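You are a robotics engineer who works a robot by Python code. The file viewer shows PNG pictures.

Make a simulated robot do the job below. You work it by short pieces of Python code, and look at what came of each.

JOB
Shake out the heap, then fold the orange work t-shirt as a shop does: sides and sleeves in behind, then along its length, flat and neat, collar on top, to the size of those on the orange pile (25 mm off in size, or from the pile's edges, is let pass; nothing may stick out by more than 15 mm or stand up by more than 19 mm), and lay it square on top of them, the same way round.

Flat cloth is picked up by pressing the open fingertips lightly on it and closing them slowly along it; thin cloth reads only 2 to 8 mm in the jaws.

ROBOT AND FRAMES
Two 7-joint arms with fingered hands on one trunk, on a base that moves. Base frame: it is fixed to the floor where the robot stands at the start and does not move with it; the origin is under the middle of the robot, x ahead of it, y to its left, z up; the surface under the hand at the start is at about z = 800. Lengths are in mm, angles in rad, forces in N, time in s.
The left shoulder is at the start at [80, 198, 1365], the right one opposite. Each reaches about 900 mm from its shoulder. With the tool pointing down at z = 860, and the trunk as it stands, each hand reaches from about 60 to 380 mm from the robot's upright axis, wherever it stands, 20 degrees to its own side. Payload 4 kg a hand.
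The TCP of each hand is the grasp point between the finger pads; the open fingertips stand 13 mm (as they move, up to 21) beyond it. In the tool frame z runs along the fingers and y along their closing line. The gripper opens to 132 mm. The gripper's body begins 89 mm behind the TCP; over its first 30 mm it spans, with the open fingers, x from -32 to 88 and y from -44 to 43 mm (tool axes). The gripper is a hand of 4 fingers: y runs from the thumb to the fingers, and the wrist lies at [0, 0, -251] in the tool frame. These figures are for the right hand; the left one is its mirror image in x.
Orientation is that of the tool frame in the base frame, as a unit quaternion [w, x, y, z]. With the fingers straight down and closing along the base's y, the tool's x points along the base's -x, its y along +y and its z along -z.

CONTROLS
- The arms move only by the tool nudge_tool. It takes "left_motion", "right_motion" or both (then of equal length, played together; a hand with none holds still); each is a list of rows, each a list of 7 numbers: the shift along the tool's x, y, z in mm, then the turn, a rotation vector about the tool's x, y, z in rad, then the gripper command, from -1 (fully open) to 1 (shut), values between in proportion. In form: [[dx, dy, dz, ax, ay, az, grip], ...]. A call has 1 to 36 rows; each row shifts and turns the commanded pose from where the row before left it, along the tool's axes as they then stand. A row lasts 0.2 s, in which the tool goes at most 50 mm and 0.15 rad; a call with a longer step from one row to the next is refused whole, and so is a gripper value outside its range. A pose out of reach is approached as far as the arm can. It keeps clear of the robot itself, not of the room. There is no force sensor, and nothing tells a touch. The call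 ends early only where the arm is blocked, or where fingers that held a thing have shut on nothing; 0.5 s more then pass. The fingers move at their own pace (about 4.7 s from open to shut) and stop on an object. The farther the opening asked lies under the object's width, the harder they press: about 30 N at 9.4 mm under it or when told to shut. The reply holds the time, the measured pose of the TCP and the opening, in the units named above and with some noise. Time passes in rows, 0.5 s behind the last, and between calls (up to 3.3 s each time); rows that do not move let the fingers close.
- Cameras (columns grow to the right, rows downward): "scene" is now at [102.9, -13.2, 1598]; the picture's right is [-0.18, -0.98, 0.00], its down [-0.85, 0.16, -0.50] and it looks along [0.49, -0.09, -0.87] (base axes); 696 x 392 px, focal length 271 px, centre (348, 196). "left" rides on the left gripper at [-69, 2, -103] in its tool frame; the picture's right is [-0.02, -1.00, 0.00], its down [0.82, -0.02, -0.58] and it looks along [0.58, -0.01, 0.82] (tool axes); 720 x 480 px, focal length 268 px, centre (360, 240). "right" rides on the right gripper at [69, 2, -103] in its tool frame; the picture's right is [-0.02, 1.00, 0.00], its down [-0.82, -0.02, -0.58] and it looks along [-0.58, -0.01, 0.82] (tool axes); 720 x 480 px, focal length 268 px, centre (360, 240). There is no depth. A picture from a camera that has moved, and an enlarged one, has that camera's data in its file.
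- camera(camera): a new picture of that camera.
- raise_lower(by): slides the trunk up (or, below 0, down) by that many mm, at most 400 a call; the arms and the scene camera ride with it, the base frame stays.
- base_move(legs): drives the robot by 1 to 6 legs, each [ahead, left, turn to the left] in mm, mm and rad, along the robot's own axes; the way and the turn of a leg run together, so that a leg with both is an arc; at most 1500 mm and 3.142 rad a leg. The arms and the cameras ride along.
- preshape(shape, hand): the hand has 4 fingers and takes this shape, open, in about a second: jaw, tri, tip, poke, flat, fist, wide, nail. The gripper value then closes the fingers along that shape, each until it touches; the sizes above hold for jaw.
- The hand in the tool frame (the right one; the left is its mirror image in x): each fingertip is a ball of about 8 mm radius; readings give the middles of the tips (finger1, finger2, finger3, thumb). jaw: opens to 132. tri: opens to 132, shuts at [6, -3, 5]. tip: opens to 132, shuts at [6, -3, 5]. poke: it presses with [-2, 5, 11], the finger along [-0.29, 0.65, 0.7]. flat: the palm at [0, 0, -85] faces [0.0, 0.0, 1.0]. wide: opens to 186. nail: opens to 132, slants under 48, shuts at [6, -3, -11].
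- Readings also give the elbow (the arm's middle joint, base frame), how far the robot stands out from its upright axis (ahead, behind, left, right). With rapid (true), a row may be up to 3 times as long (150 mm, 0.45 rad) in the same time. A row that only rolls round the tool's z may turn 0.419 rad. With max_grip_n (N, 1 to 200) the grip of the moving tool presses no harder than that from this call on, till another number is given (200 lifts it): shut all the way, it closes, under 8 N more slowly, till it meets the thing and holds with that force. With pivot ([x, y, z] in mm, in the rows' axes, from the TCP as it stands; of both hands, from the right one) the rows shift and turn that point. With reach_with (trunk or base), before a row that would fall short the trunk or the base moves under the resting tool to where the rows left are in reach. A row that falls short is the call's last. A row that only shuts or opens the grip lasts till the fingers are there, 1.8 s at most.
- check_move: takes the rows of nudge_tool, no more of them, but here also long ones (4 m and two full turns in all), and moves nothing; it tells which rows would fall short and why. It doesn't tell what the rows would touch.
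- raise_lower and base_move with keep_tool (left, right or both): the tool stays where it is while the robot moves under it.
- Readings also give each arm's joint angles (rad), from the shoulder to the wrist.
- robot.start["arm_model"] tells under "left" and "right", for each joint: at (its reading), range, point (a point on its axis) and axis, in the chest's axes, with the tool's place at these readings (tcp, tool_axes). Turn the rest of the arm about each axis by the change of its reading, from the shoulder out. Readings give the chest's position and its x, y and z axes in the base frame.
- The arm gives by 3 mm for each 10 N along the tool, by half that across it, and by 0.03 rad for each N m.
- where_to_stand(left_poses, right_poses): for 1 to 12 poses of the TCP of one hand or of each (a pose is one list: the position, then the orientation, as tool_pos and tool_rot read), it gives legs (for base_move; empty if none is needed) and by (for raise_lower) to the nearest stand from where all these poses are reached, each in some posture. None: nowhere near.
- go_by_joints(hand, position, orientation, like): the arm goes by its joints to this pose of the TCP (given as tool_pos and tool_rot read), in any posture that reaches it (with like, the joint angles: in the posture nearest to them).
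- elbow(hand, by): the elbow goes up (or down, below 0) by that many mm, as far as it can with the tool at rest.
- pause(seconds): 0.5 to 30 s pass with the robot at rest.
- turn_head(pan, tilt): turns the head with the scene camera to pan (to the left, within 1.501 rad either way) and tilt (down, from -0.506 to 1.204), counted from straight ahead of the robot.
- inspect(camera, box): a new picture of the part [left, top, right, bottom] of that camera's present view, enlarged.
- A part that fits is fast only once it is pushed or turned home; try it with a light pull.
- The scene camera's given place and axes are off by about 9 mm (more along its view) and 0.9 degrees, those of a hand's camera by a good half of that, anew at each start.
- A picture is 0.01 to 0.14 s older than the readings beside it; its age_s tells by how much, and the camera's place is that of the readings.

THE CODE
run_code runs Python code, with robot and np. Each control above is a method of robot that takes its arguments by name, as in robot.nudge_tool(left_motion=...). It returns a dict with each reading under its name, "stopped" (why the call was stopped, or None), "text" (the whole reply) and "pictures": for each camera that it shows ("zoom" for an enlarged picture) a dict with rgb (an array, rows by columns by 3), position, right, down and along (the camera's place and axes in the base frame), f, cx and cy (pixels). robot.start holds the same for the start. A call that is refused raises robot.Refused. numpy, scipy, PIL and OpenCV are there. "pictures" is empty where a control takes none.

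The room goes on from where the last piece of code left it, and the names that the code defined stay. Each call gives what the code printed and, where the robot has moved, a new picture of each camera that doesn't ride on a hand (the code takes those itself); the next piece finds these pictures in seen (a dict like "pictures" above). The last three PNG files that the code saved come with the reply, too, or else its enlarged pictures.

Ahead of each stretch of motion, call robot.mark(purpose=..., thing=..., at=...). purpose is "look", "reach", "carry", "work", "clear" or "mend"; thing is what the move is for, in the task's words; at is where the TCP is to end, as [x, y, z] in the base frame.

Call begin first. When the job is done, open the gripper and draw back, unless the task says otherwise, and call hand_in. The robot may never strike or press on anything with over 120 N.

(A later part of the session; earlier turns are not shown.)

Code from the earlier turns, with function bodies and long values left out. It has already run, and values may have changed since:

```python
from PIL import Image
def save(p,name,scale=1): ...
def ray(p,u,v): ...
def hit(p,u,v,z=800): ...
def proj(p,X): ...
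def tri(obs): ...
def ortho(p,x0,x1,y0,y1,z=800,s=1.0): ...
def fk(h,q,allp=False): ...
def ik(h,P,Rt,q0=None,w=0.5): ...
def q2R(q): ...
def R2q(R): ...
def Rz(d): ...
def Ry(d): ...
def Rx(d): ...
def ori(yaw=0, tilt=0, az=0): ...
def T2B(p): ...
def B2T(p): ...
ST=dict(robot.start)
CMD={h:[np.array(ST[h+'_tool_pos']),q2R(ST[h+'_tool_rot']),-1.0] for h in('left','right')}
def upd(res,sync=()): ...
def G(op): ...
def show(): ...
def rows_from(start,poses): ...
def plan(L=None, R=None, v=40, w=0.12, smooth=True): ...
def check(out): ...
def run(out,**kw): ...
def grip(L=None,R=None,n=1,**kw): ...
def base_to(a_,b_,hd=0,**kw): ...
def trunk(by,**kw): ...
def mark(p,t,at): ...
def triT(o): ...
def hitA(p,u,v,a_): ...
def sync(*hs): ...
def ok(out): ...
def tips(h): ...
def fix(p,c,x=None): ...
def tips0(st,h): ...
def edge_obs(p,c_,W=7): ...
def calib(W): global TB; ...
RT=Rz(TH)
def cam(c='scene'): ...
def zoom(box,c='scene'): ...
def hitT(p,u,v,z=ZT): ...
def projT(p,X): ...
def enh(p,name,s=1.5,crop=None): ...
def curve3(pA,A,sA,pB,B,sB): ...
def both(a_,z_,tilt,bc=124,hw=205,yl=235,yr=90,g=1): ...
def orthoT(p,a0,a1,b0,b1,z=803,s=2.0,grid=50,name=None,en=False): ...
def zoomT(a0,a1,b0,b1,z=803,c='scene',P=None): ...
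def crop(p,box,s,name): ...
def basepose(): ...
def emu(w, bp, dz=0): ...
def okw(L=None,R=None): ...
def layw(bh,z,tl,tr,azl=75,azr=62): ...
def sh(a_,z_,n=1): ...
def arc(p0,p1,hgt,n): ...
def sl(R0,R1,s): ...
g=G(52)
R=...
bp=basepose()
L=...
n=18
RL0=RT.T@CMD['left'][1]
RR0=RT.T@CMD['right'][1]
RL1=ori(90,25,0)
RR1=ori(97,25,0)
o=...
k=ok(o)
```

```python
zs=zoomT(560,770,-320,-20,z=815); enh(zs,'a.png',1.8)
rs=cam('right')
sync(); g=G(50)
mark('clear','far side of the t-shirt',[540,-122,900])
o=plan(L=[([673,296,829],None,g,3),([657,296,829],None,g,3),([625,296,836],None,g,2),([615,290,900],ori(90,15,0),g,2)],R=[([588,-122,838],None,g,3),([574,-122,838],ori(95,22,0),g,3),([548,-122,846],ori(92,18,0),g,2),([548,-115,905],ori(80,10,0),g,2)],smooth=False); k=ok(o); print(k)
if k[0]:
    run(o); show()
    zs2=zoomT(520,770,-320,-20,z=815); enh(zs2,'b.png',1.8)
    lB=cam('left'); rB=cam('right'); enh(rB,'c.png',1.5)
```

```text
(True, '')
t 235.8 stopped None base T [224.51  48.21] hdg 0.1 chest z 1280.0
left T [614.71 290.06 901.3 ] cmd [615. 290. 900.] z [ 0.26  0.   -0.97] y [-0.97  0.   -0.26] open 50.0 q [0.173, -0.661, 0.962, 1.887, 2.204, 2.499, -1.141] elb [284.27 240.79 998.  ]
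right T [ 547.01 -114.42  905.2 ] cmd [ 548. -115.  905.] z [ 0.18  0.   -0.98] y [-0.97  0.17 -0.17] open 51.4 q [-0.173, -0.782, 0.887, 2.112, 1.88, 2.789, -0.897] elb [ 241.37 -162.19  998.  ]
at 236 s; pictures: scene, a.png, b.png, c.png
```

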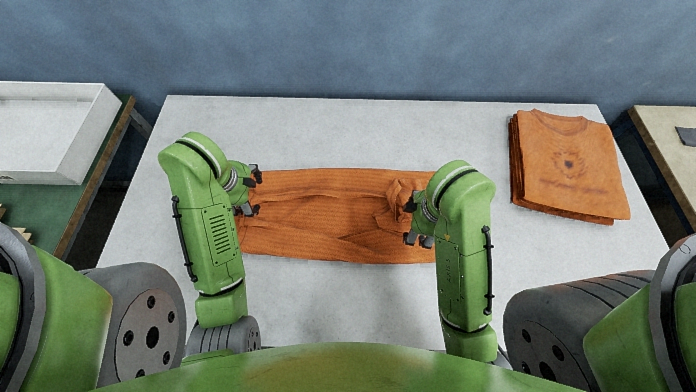

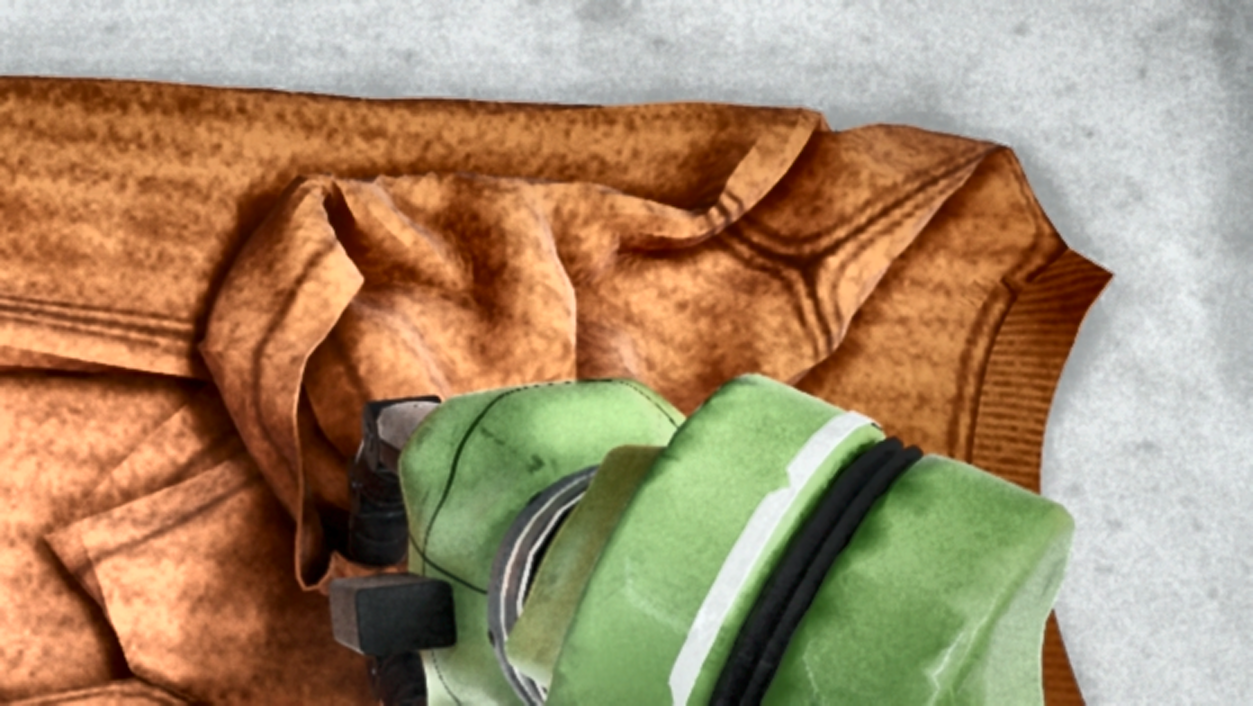

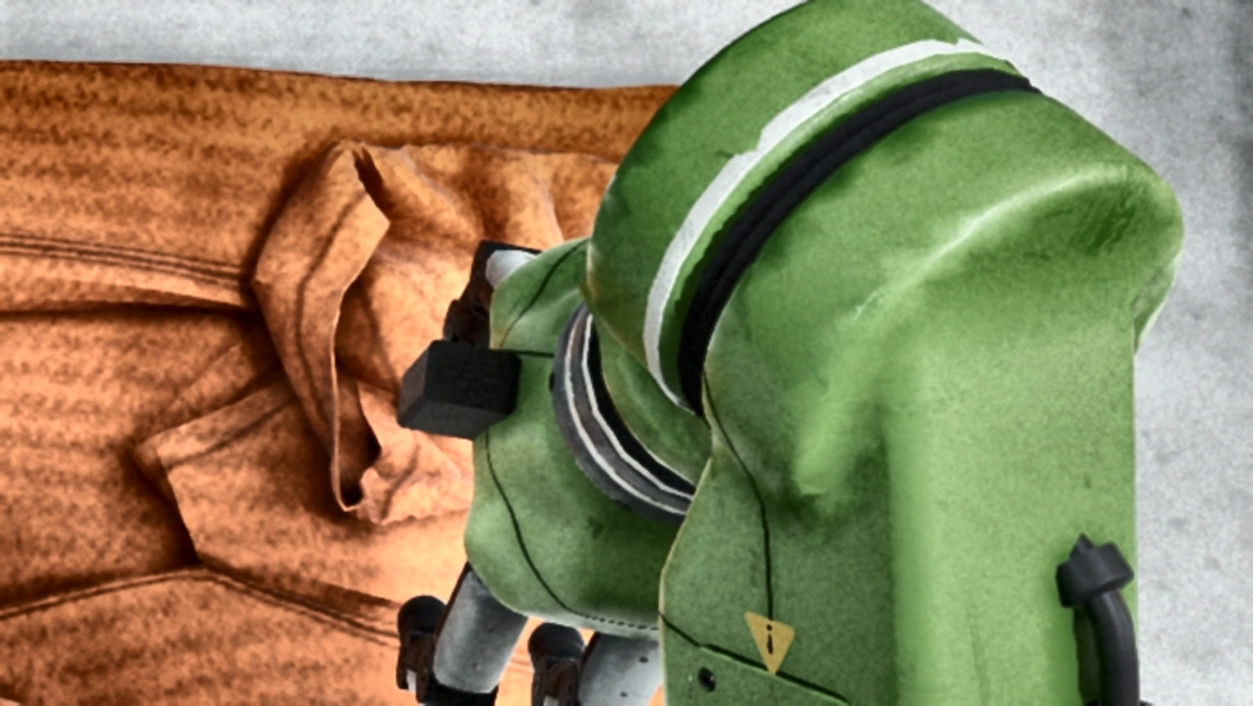

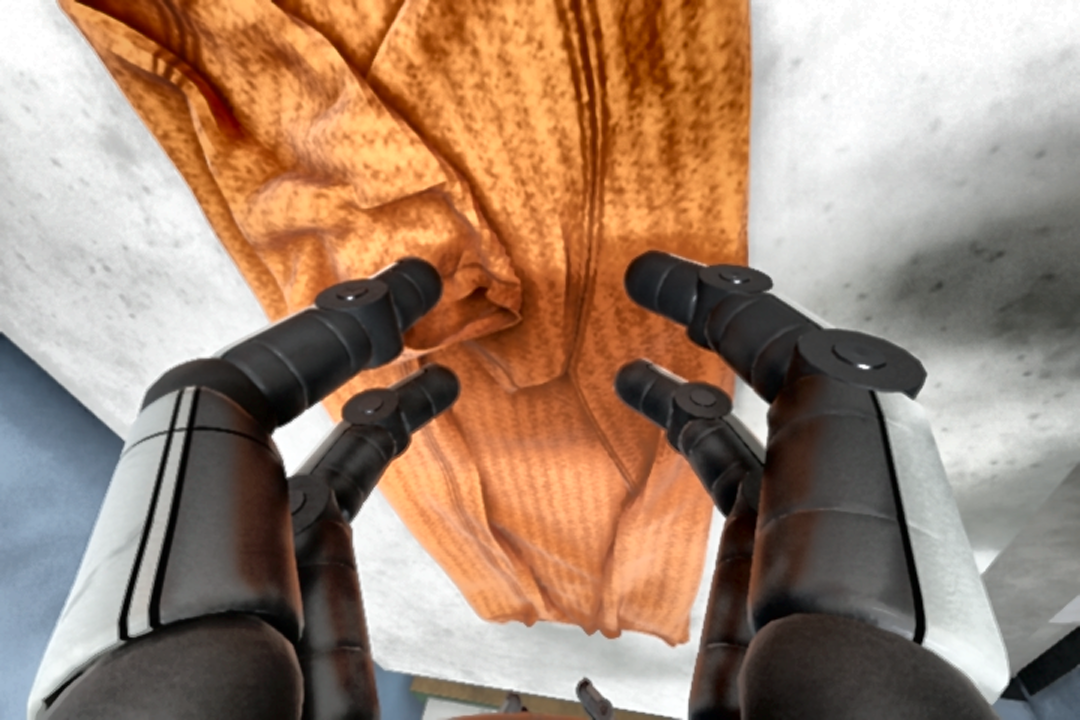

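```python
uv=projT(lB,[[740,-60,810],[560,-60,810],[740,-200,850],[560,-200,850]]); print(uv)
lz=zoom([uv[:,0].min()-10,uv[:,1].min()-15,uv[:,0].max()+10,min(480,uv[:,1].max()+15)],'left'); enh(lz,'a.png',1.5)
rz=zoom([120,60,400,300],'right'); enh(rz,'b.png',1.6)
zs3=zoomT(560,740,-160,-40,z=820); save(zs3,'c.png',1.8)
```

```text
[[411.07 375.41]
 [296.91 404.77]
 [409.43 438.91]
 [307.54 471.01]]
at 236 s; pictures: a.png, b.png, c.png
```

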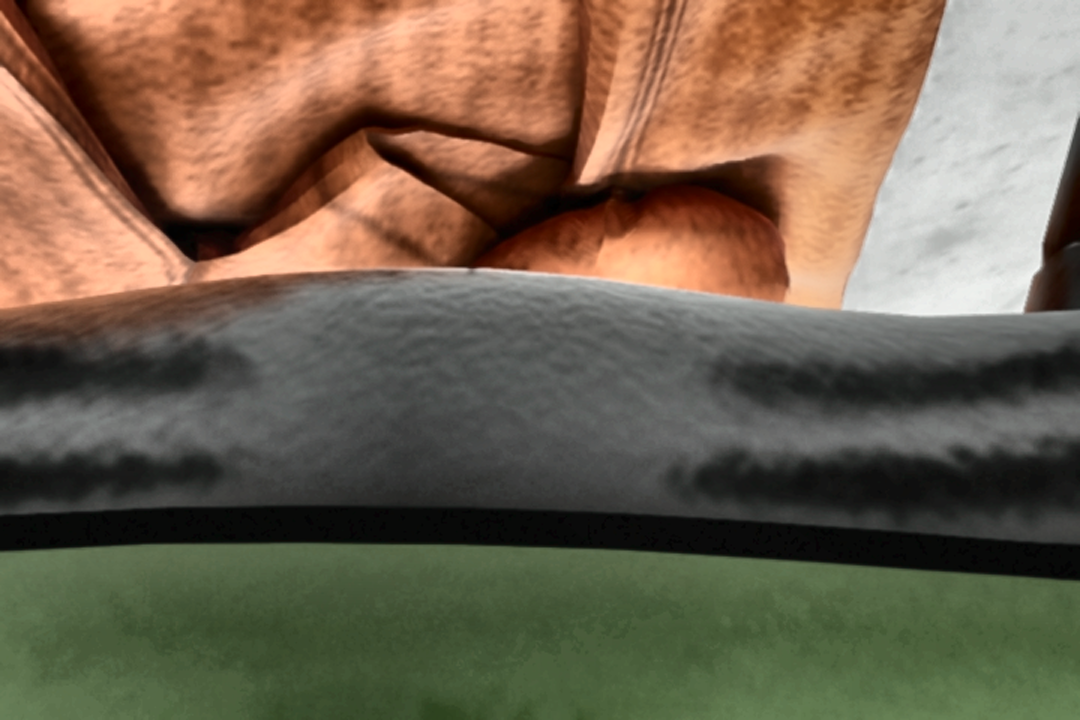

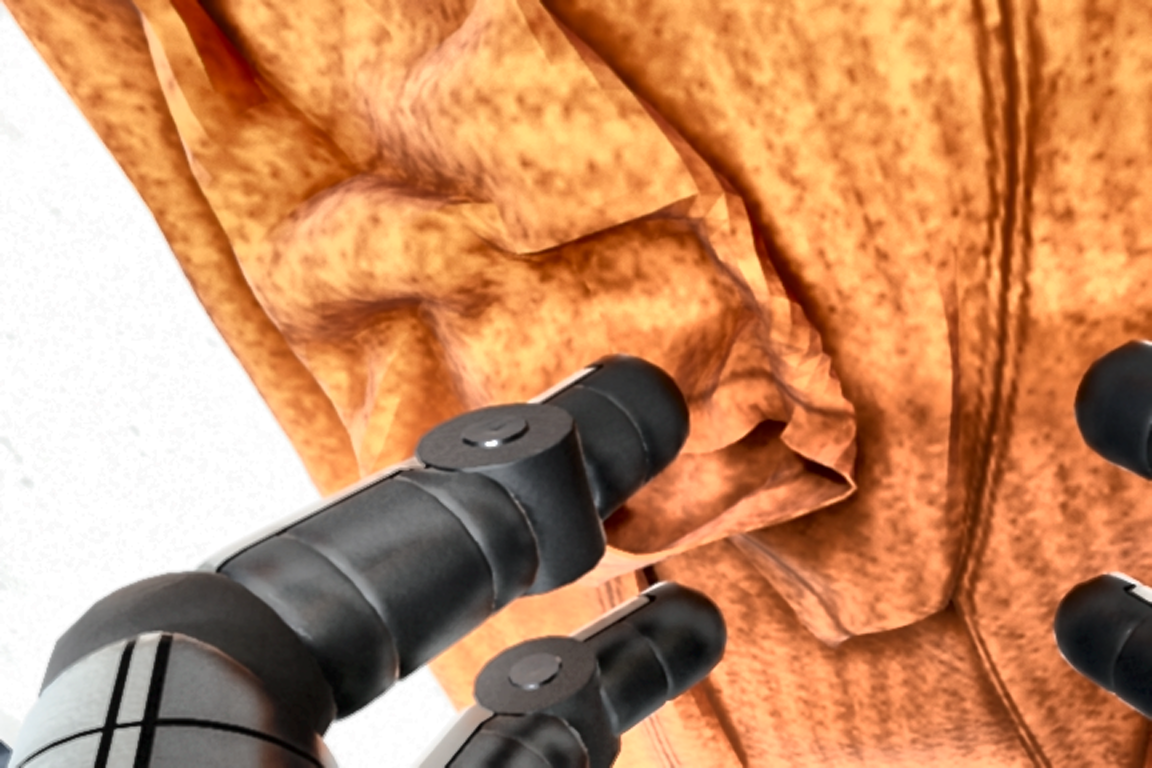

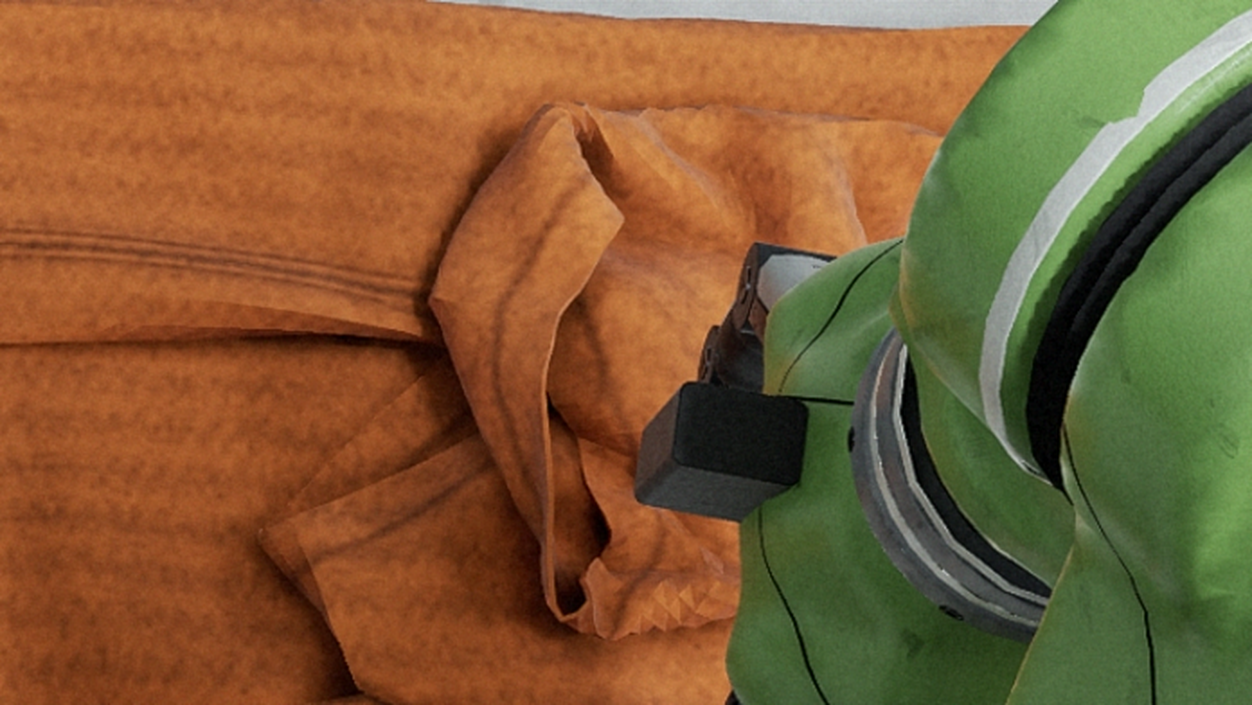

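```python
print(curve3(zs3,[(560,612),(548,540),(546,460),(547,390),(560,325)],1.8,rz,[(855,487),(800,508),(720,535),(650,553),(610,548),(560,560)],1.6))
print(triT([(zs3,597/1.8,560/1.8),(rz,785/1.6,425/1.6)]))
print([hitT(zs3,u/1.8,v/1.8,z_) for u,v,z_ in[(570,108,828),(432,300,822),(622,218,835),(550,395,822)]])
sync(); g=G(52)
o=plan(R=[([638,-88,885],ori(5),g)],v=30,w=0.14); k=ok(o); print(k)
if k[0]:
    mark('mend','bunched far sleeve of the t-shirt',[638,-88,829])
    run(o); show(); rB=cam('right'); enh(rB,'a.png',1.6); zs4=zoomT(540,760,-220,0,z=820); enh(zs4,'b.png',1.6)
```

```text
[[575.23 -80.33 831.71   0.24]
 [590.57 -77.78 836.05   0.01]
 [607.05 -77.03 843.5    0.04]
 [621.88 -77.17 849.17   0.07]
 [636.52 -80.36 852.74   0.03]]
(array([593.23, -92.19, 818.98]), array([0.5, 0.5]))
[array([707.29, -91.29, 828.  ]), array([657.25, -56.31, 822.  ]), array([ 673.62, -100.36,  835.  ]), array([632.98, -83.1 , 822.  ])]
(True, '')
t 238.3 stopped None base T [224.6   48.24] hdg 0.1 chest z 1282.7
left T [615.41 290.2  900.8 ] cmd [614.71 290.06 901.3 ] z [ 0.26  0.   -0.97] y [-0.97  0.   -0.26] open 50.0 q [0.175, -0.642, 0.927, 1.902, 2.199, 2.505, -1.147] elb [284.27 240.79 997.  ]
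right T [638.97 -88.06 885.4 ] cmd [638. -88. 885.] z [-0. -0. -1.] y [-0.08  1.   -0.  ] open 52.5 q [-0.18, -0.489, 1.154, 1.401, 1.826, 2.882, 0.356] elb [ 357.73 -140.4  1024.  ]
at 238 s; pictures: scene, a.png, b.png
```

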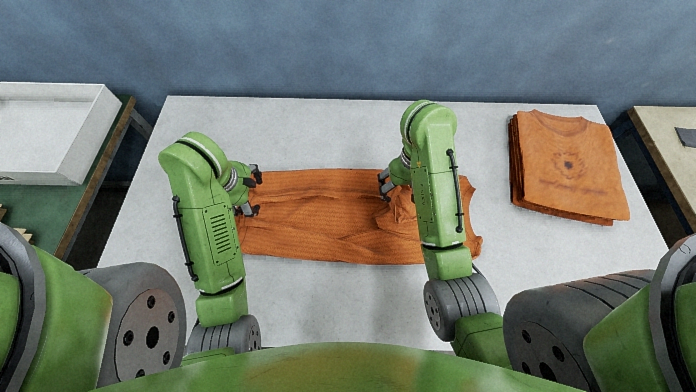

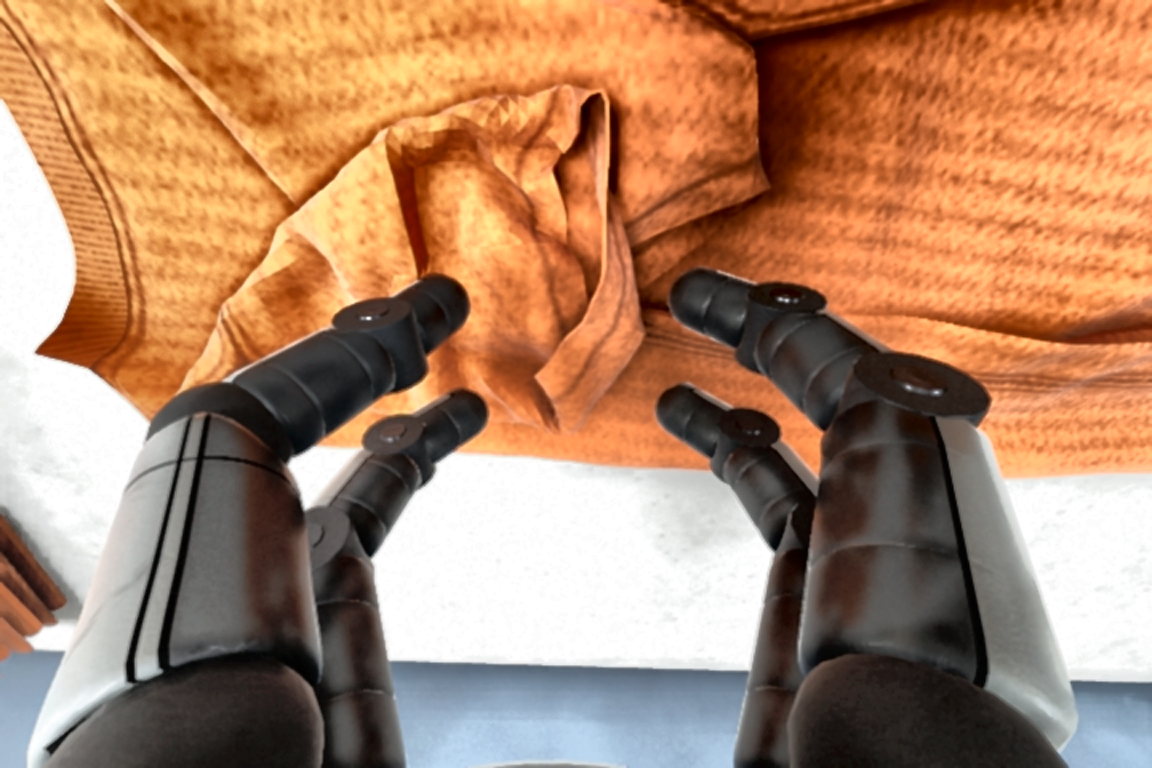

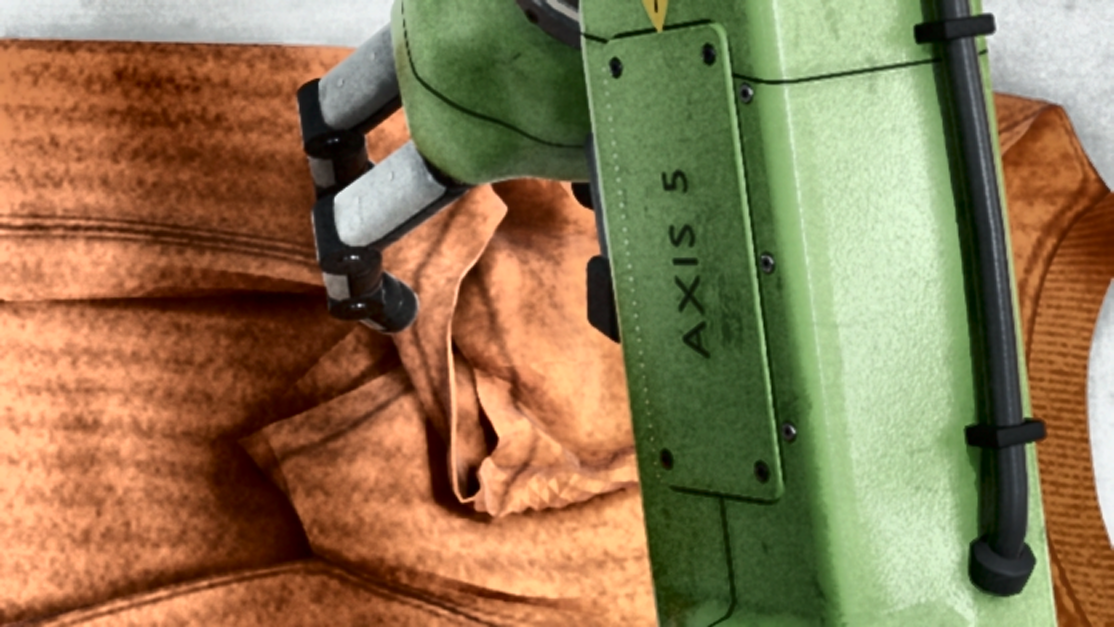

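```python
sync(); g=G(8)
o=plan(R=[([676,-126,868],ori(25),g,7),([676,-126,835],ori(30),g,2),([676,-126,824],ori(30),g,2),([612,-88,824],ori(55),g,7)],smooth=False); k=ok(o); print(k)
if k[0]:
    mark('mend','smooth the far sleeve of the t-shirt',[612,-88,824])
    run(o); show(); rB=cam('right'); enh(rB,'a.png',1.6); zs4=zoomT(520,780,-260,20,z=820); enh(zs4,'b.png',1.6)
```

```text
(True, '')
t 242.4 stopped None base T [224.6   48.24] hdg 0.1 chest z 1286.5
left T [615.31 290.17 900.8 ] cmd [615.41 290.2  900.8 ] z [ 0.26  0.   -0.97] y [-0.97  0.   -0.26] open 50.0 q [0.173, -0.62, 0.885, 1.922, 2.199, 2.506, -1.147] elb [285.22 241.12 997.  ]
right T [611.84 -88.05 823.9 ] cmd [612. -88. 824.] z [ 0. -0. -1.] y [-0.82  0.57 -0.  ] open 7.0 q [-0.195, -0.611, 1.07, 1.429, 2.22, 2.416, -0.113] elb [ 316.11 -148.66 1014.  ]
at 243 s; pictures: scene, a.png, b.png
```

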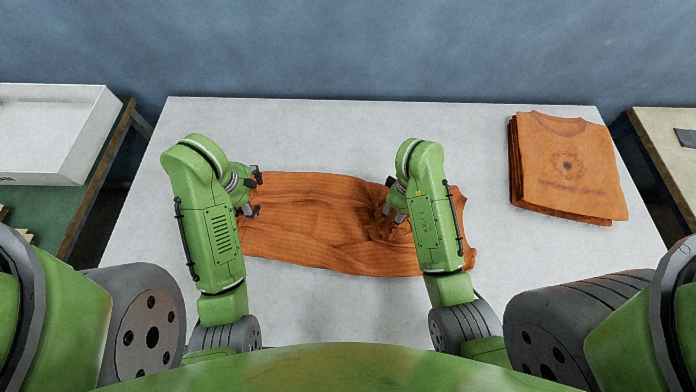

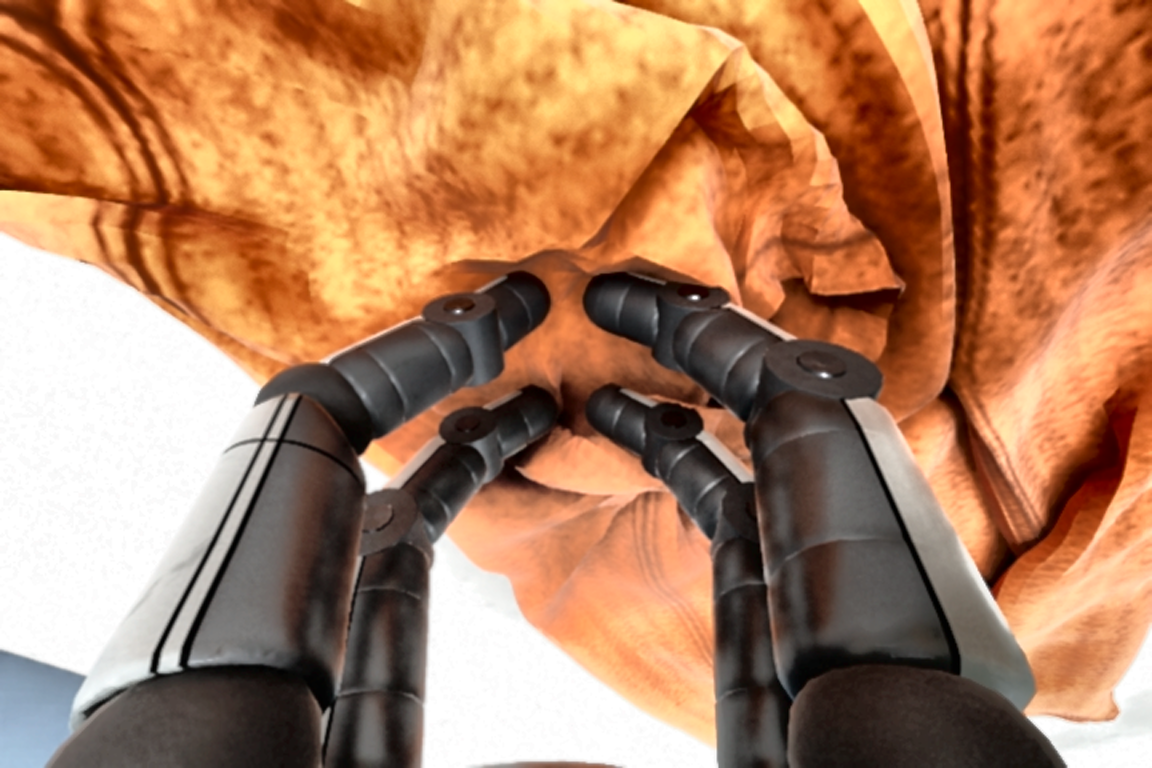

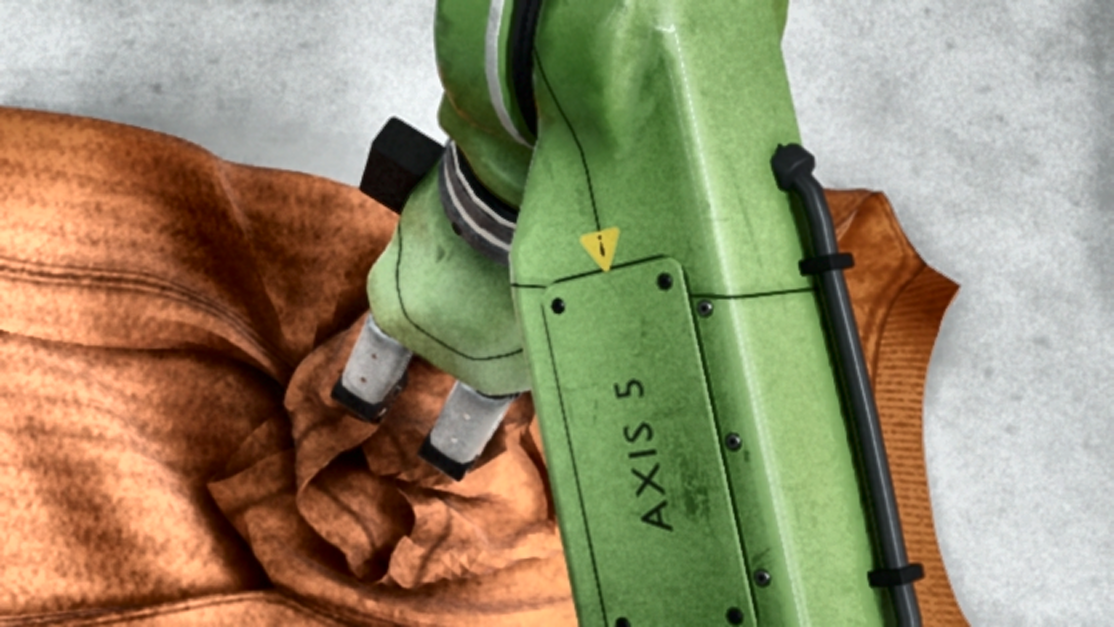

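```python
zB=zoomT(380,800,-340,400); orthoT(zB,380,820,-380,420,z=808,s=1.6,name='a.png',en=True)
```

```text
at 243 s; pictures: a.png
```

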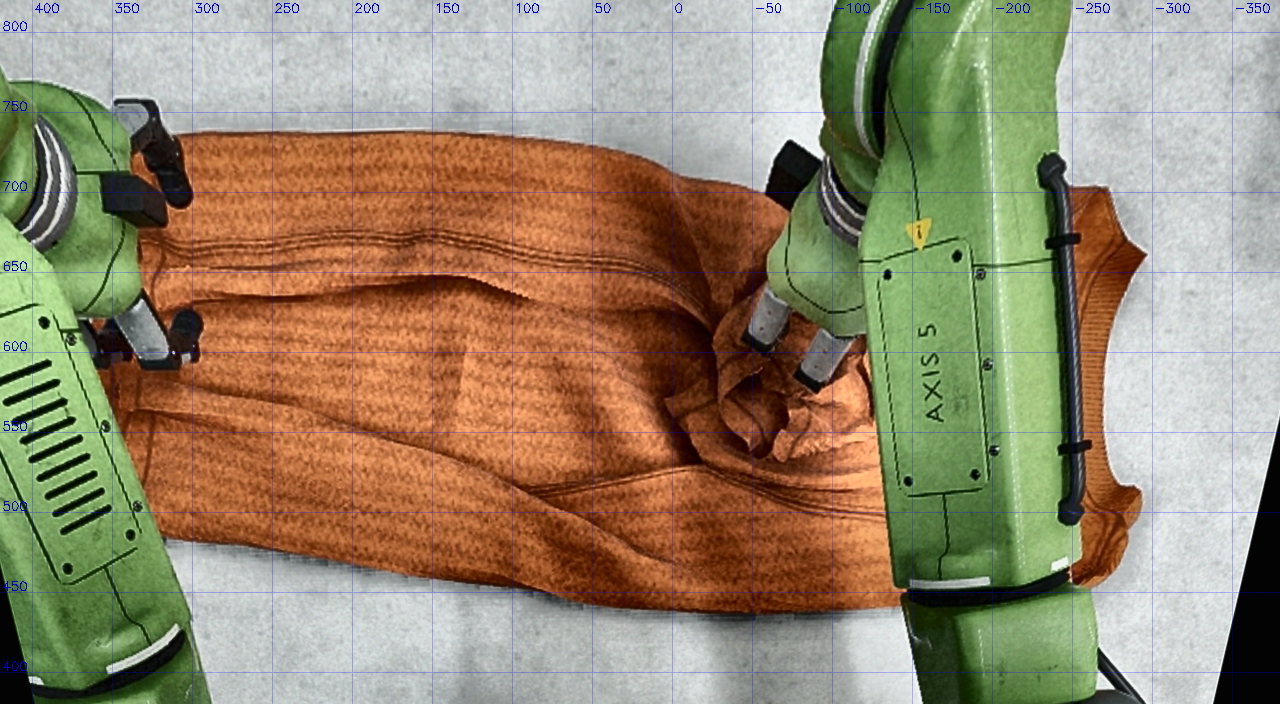

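```python
mark('mend','draw the t-shirt straight again',[676,-126,824])
o=plan(R=[([670,-126,824],ori(30),g,7)],smooth=False); run(o); show()
zB=zoomT(380,800,-340,400); orthoT(zB,380,820,-380,420,z=808,s=1.6,name='a.png',en=True)
```

```text
t 244.6 stopped None base T [224.6   48.24] hdg 0.1 chest z 1280.2
left T [615.17 289.37 900.8 ] cmd [615.41 290.2  900.8 ] z [ 0.26  0.   -0.97] y [-0.97  0.   -0.26] open 50.0 q [0.171, -0.616, 0.895, 1.93, 2.164, 2.548, -1.176] elb [287.1  241.79 992.  ]
right T [ 670.17 -126.49  824.3 ] cmd [ 670. -126.  824.] z [-0.  0. -1.] y [-0.5   0.86  0.  ] open 8.0 q [-0.059, -0.365, 0.974, 1.309, 2.175, 2.478, 0.14] elb [ 370.48 -146.52 1006.  ]
at 245 s; pictures: scene, a.png
```

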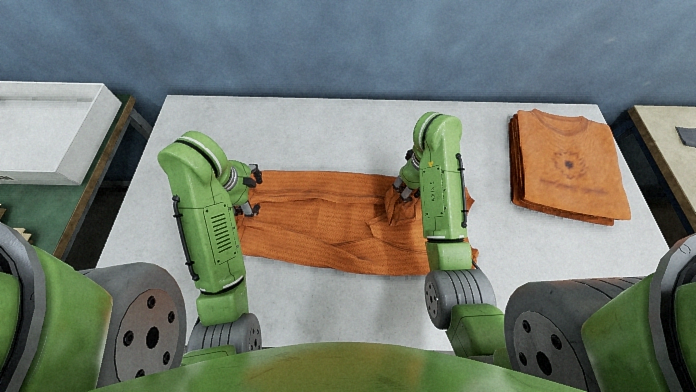

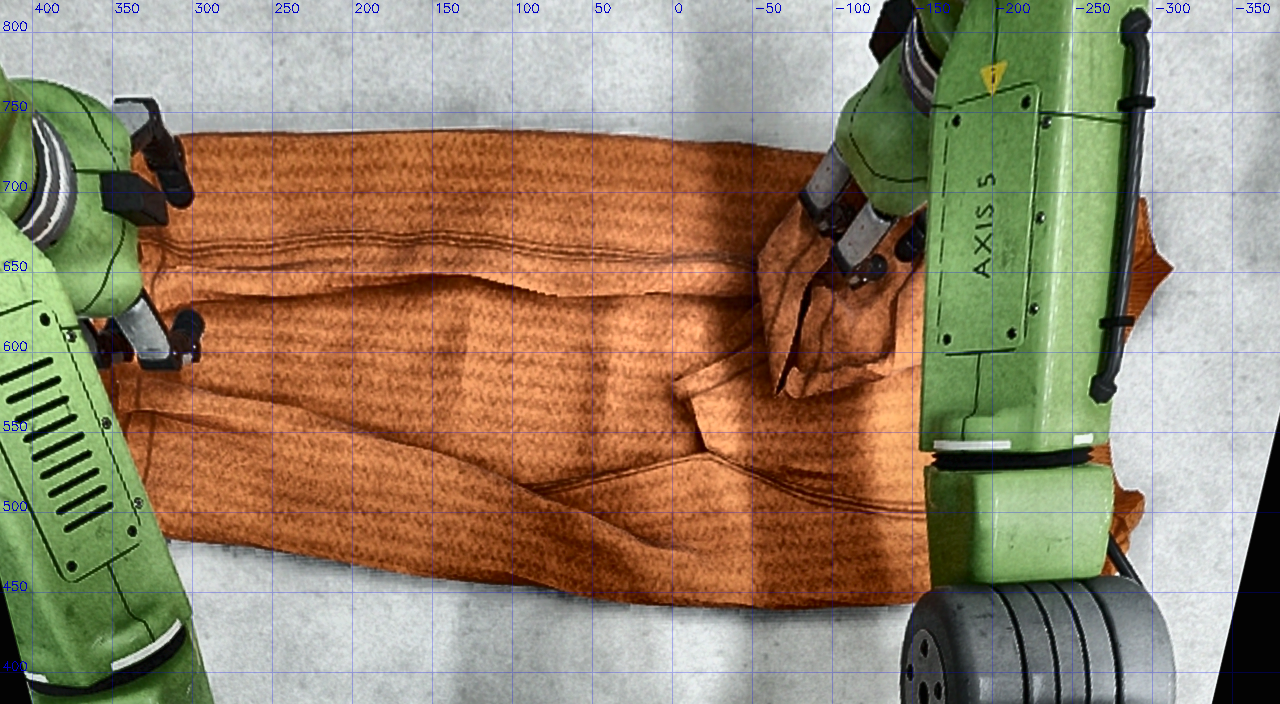

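```python
g=G(52)
mark('mend','bunched far sleeve of the t-shirt',[632,-80,885])
o=plan(R=[([670,-126,850],None,G(8),2),([632,-82,888],ori(0),g,5)],smooth=False); run(o); show()
rB=cam('right'); enh(rB,'a.png',1.6); zs4=zoomT(520,760,-220,20,z=820); enh(zs4,'b.png',1.6)
orthoT(rB,480,780,-300,50,z=818,s=2.6,name='c.png',en=True)
```

```text
t 246.5 stopped None base T [224.6   48.24] hdg 0.1 chest z 1283.2
left T [615.17 289.37 900.7 ] cmd [615.41 290.2  900.8 ] z [ 0.26  0.   -0.97] y [-0.97  0.   -0.26] open 50.0 q [0.171, -0.586, 0.845, 1.955, 2.155, 2.56, -1.187] elb [288.05 242.12 990.  ]
right T [632.07 -82.   887.6 ] cmd [632. -82. 888.] z [ 0.01 -0.   -1.  ] y [-0.  1. -0.] open 50.0 q [-0.204, -0.56, 1.229, 1.377, 1.916, 2.779, 0.56] elb [ 347.63 -141.83 1032.  ]
at 246 s; pictures: scene, a.png, b.png, c.png
```

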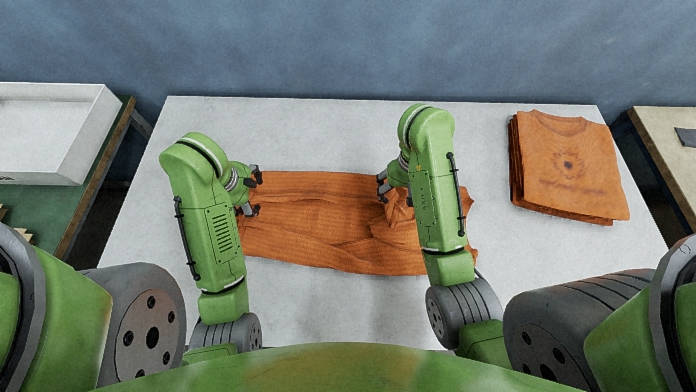

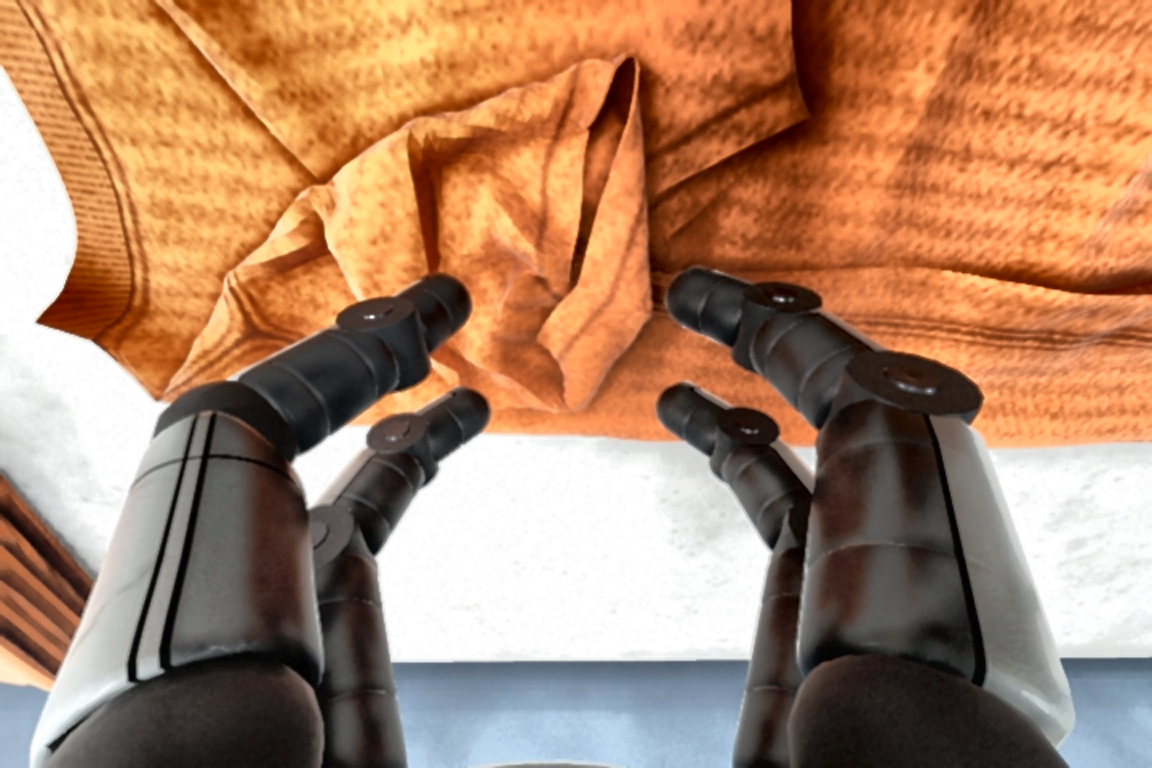

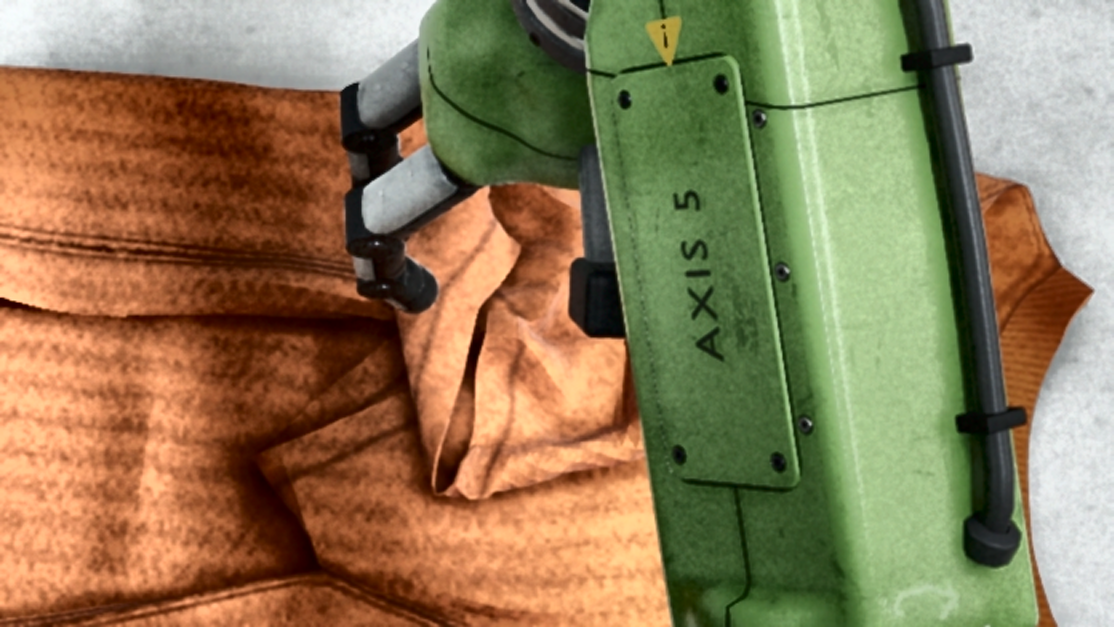

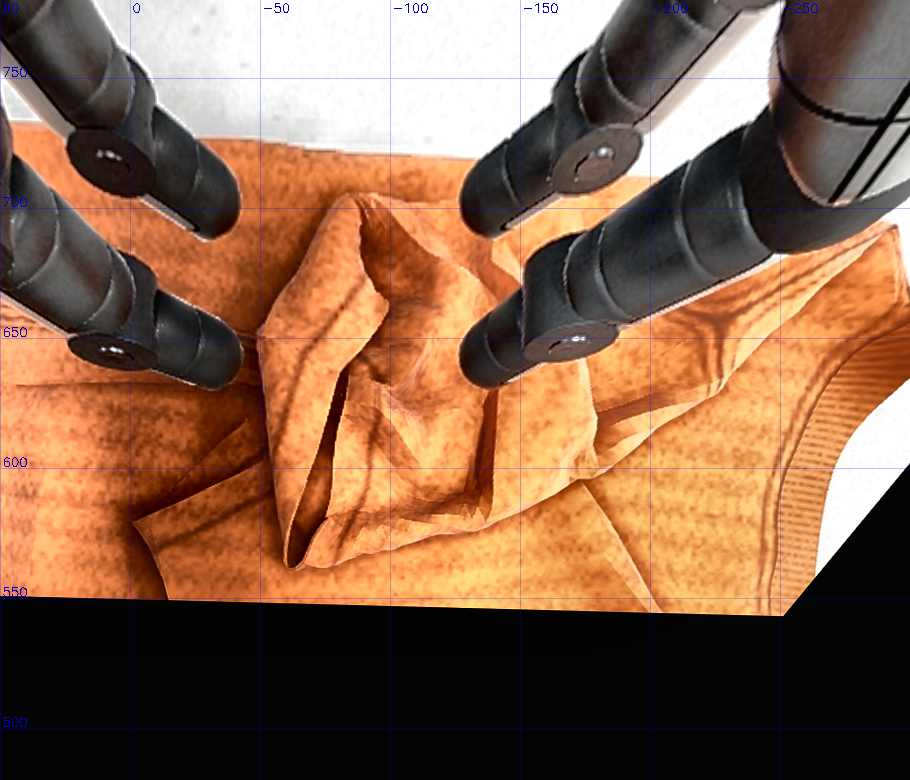

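```python
sync()
o=plan(R=[([636,-74,845],ori(-8),G(52),2),([636,-74,829],ori(-8),G(52),2)],smooth=False); k=ok(o); print(k)
if k[0]:
    run(o); grip(R=1,n=2); show(); print(ST['right_fingertips'])
    rB=cam('right'); enh(rB,'a.png',1.4)
    o=plan(R=[([626,-72,850],ori(0),1,2),([596,-66,866],ori(32),1,4)],smooth=False); run(o)
    rB=cam('right'); enh(rB,'b.png',1.4); zs4=zoomT(480,760,-220,40,z=820); enh(zs4,'c.png',1.6)
```

```text
(True, '')
t 250.4 stopped None base T [224.6   48.24] hdg 0.1 chest z 1280.9
left T [615.36 289.44 900.6 ] cmd [615.17 289.37 900.7 ] z [ 0.26  0.   -0.97] y [-0.97  0.   -0.26] open 50.0 q [0.171, -0.592, 0.857, 1.951, 2.147, 2.571, -1.194] elb [288.99 242.45 989.  ]
right T [635.78 -74.13 828.7 ] cmd [636. -74. 829.] z [-0.  0. -1.] y [0.14 0.99 0.  ] open 0.0 q [-0.218, -0.464, 1.0, 1.403, 2.142, 2.525, 0.93] elb [ 345.41 -141.55 1005.  ]
[[18.3, 10.2, 7.0], [-17.6, 8.0, 7.1], [-18.1, -7.3, 7.1], [18.1, -5.6, 6.9]]
at 253 s; pictures: scene, a.png, b.png, c.png
```

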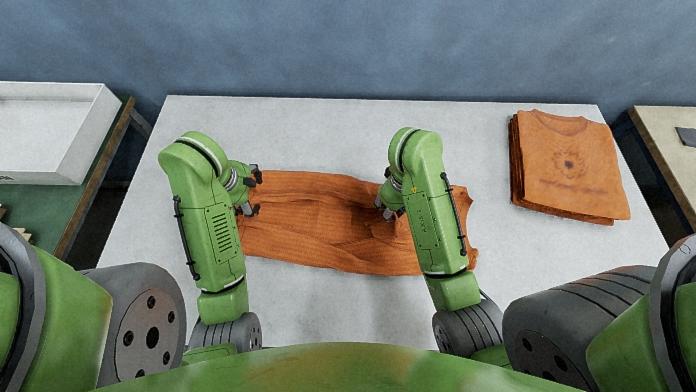

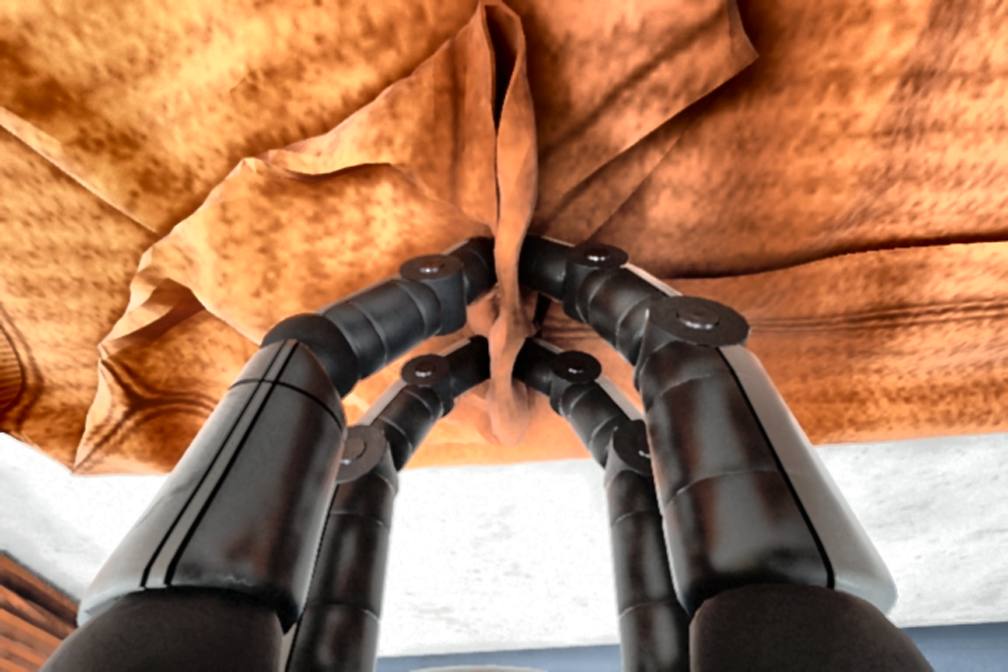

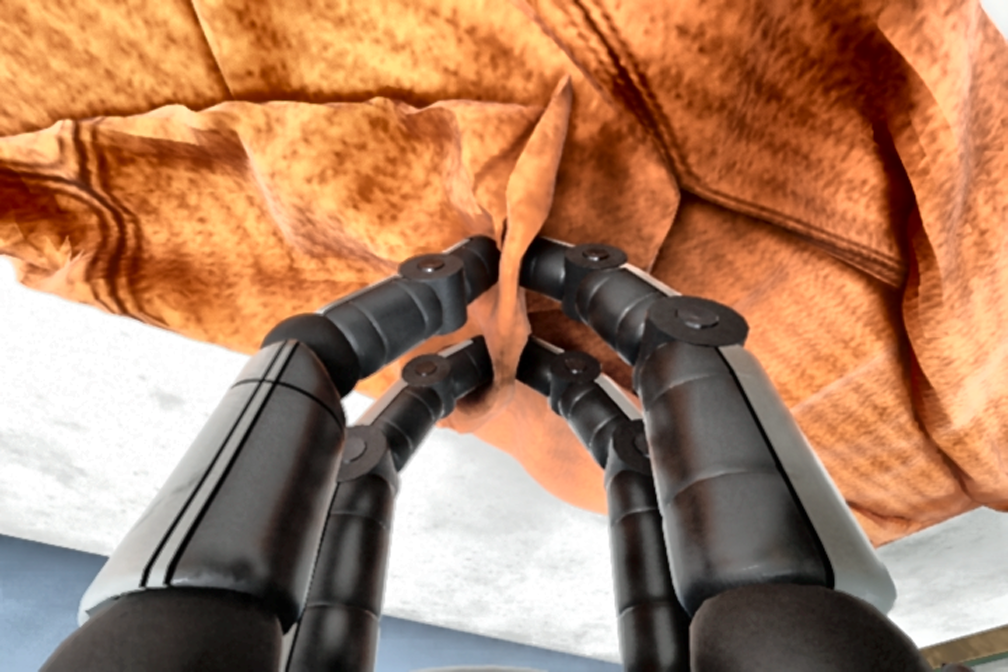

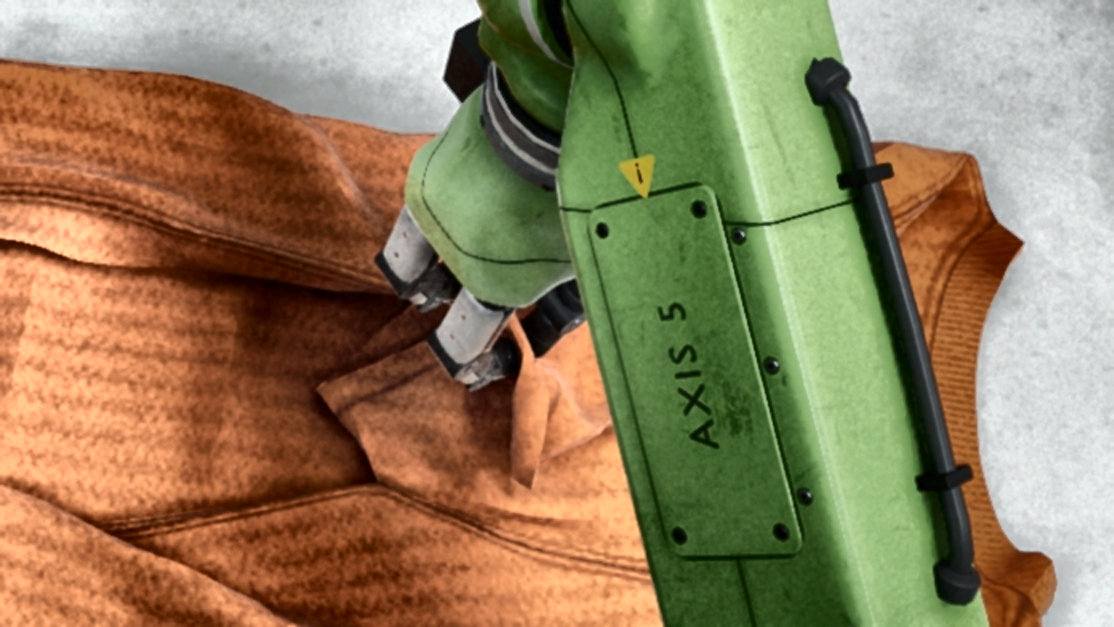

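```python
zB=zoomT(380,800,-340,400); orthoT(zB,380,820,-380,420,z=808,s=1.6,name='b.png',en=True)
o=plan(R=[([590,-62,832],ori(40,18,-50),1,4)],smooth=False); k=ok(o); print(k)
if k[0]:
    run(o); show()
    zB=zoomT(380,800,-340,400); orthoT(zB,380,820,-380,420,z=808,s=1.6,name='a.png',en=True); rB=cam('right'); enh(rB,'c.png',1.4)
```

```text
(True, '')
t 254.9 stopped None base T [224.6   48.24] hdg 0.1 chest z 1280.9
left T [615.04 289.44 900.7 ] cmd [615.17 289.37 900.7 ] z [ 0.26  0.   -0.97] y [-0.97  0.   -0.26] open 50.0 q [0.171, -0.592, 0.859, 1.95, 2.147, 2.571, -1.194] elb [288.99 242.45 989.  ]
right T [590.2  -62.37 832.4 ] cmd [590. -62. 832.] z [ 0.2  -0.23 -0.95] y [-0.61  0.73 -0.31] open 0.0 q [-0.553, -0.754, 1.1, 1.538, 1.979, 2.306, 0.496] elb [ 284.08 -163.08 1013.  ]
at 256 s; pictures: scene, b.png, a.png, c.png
```

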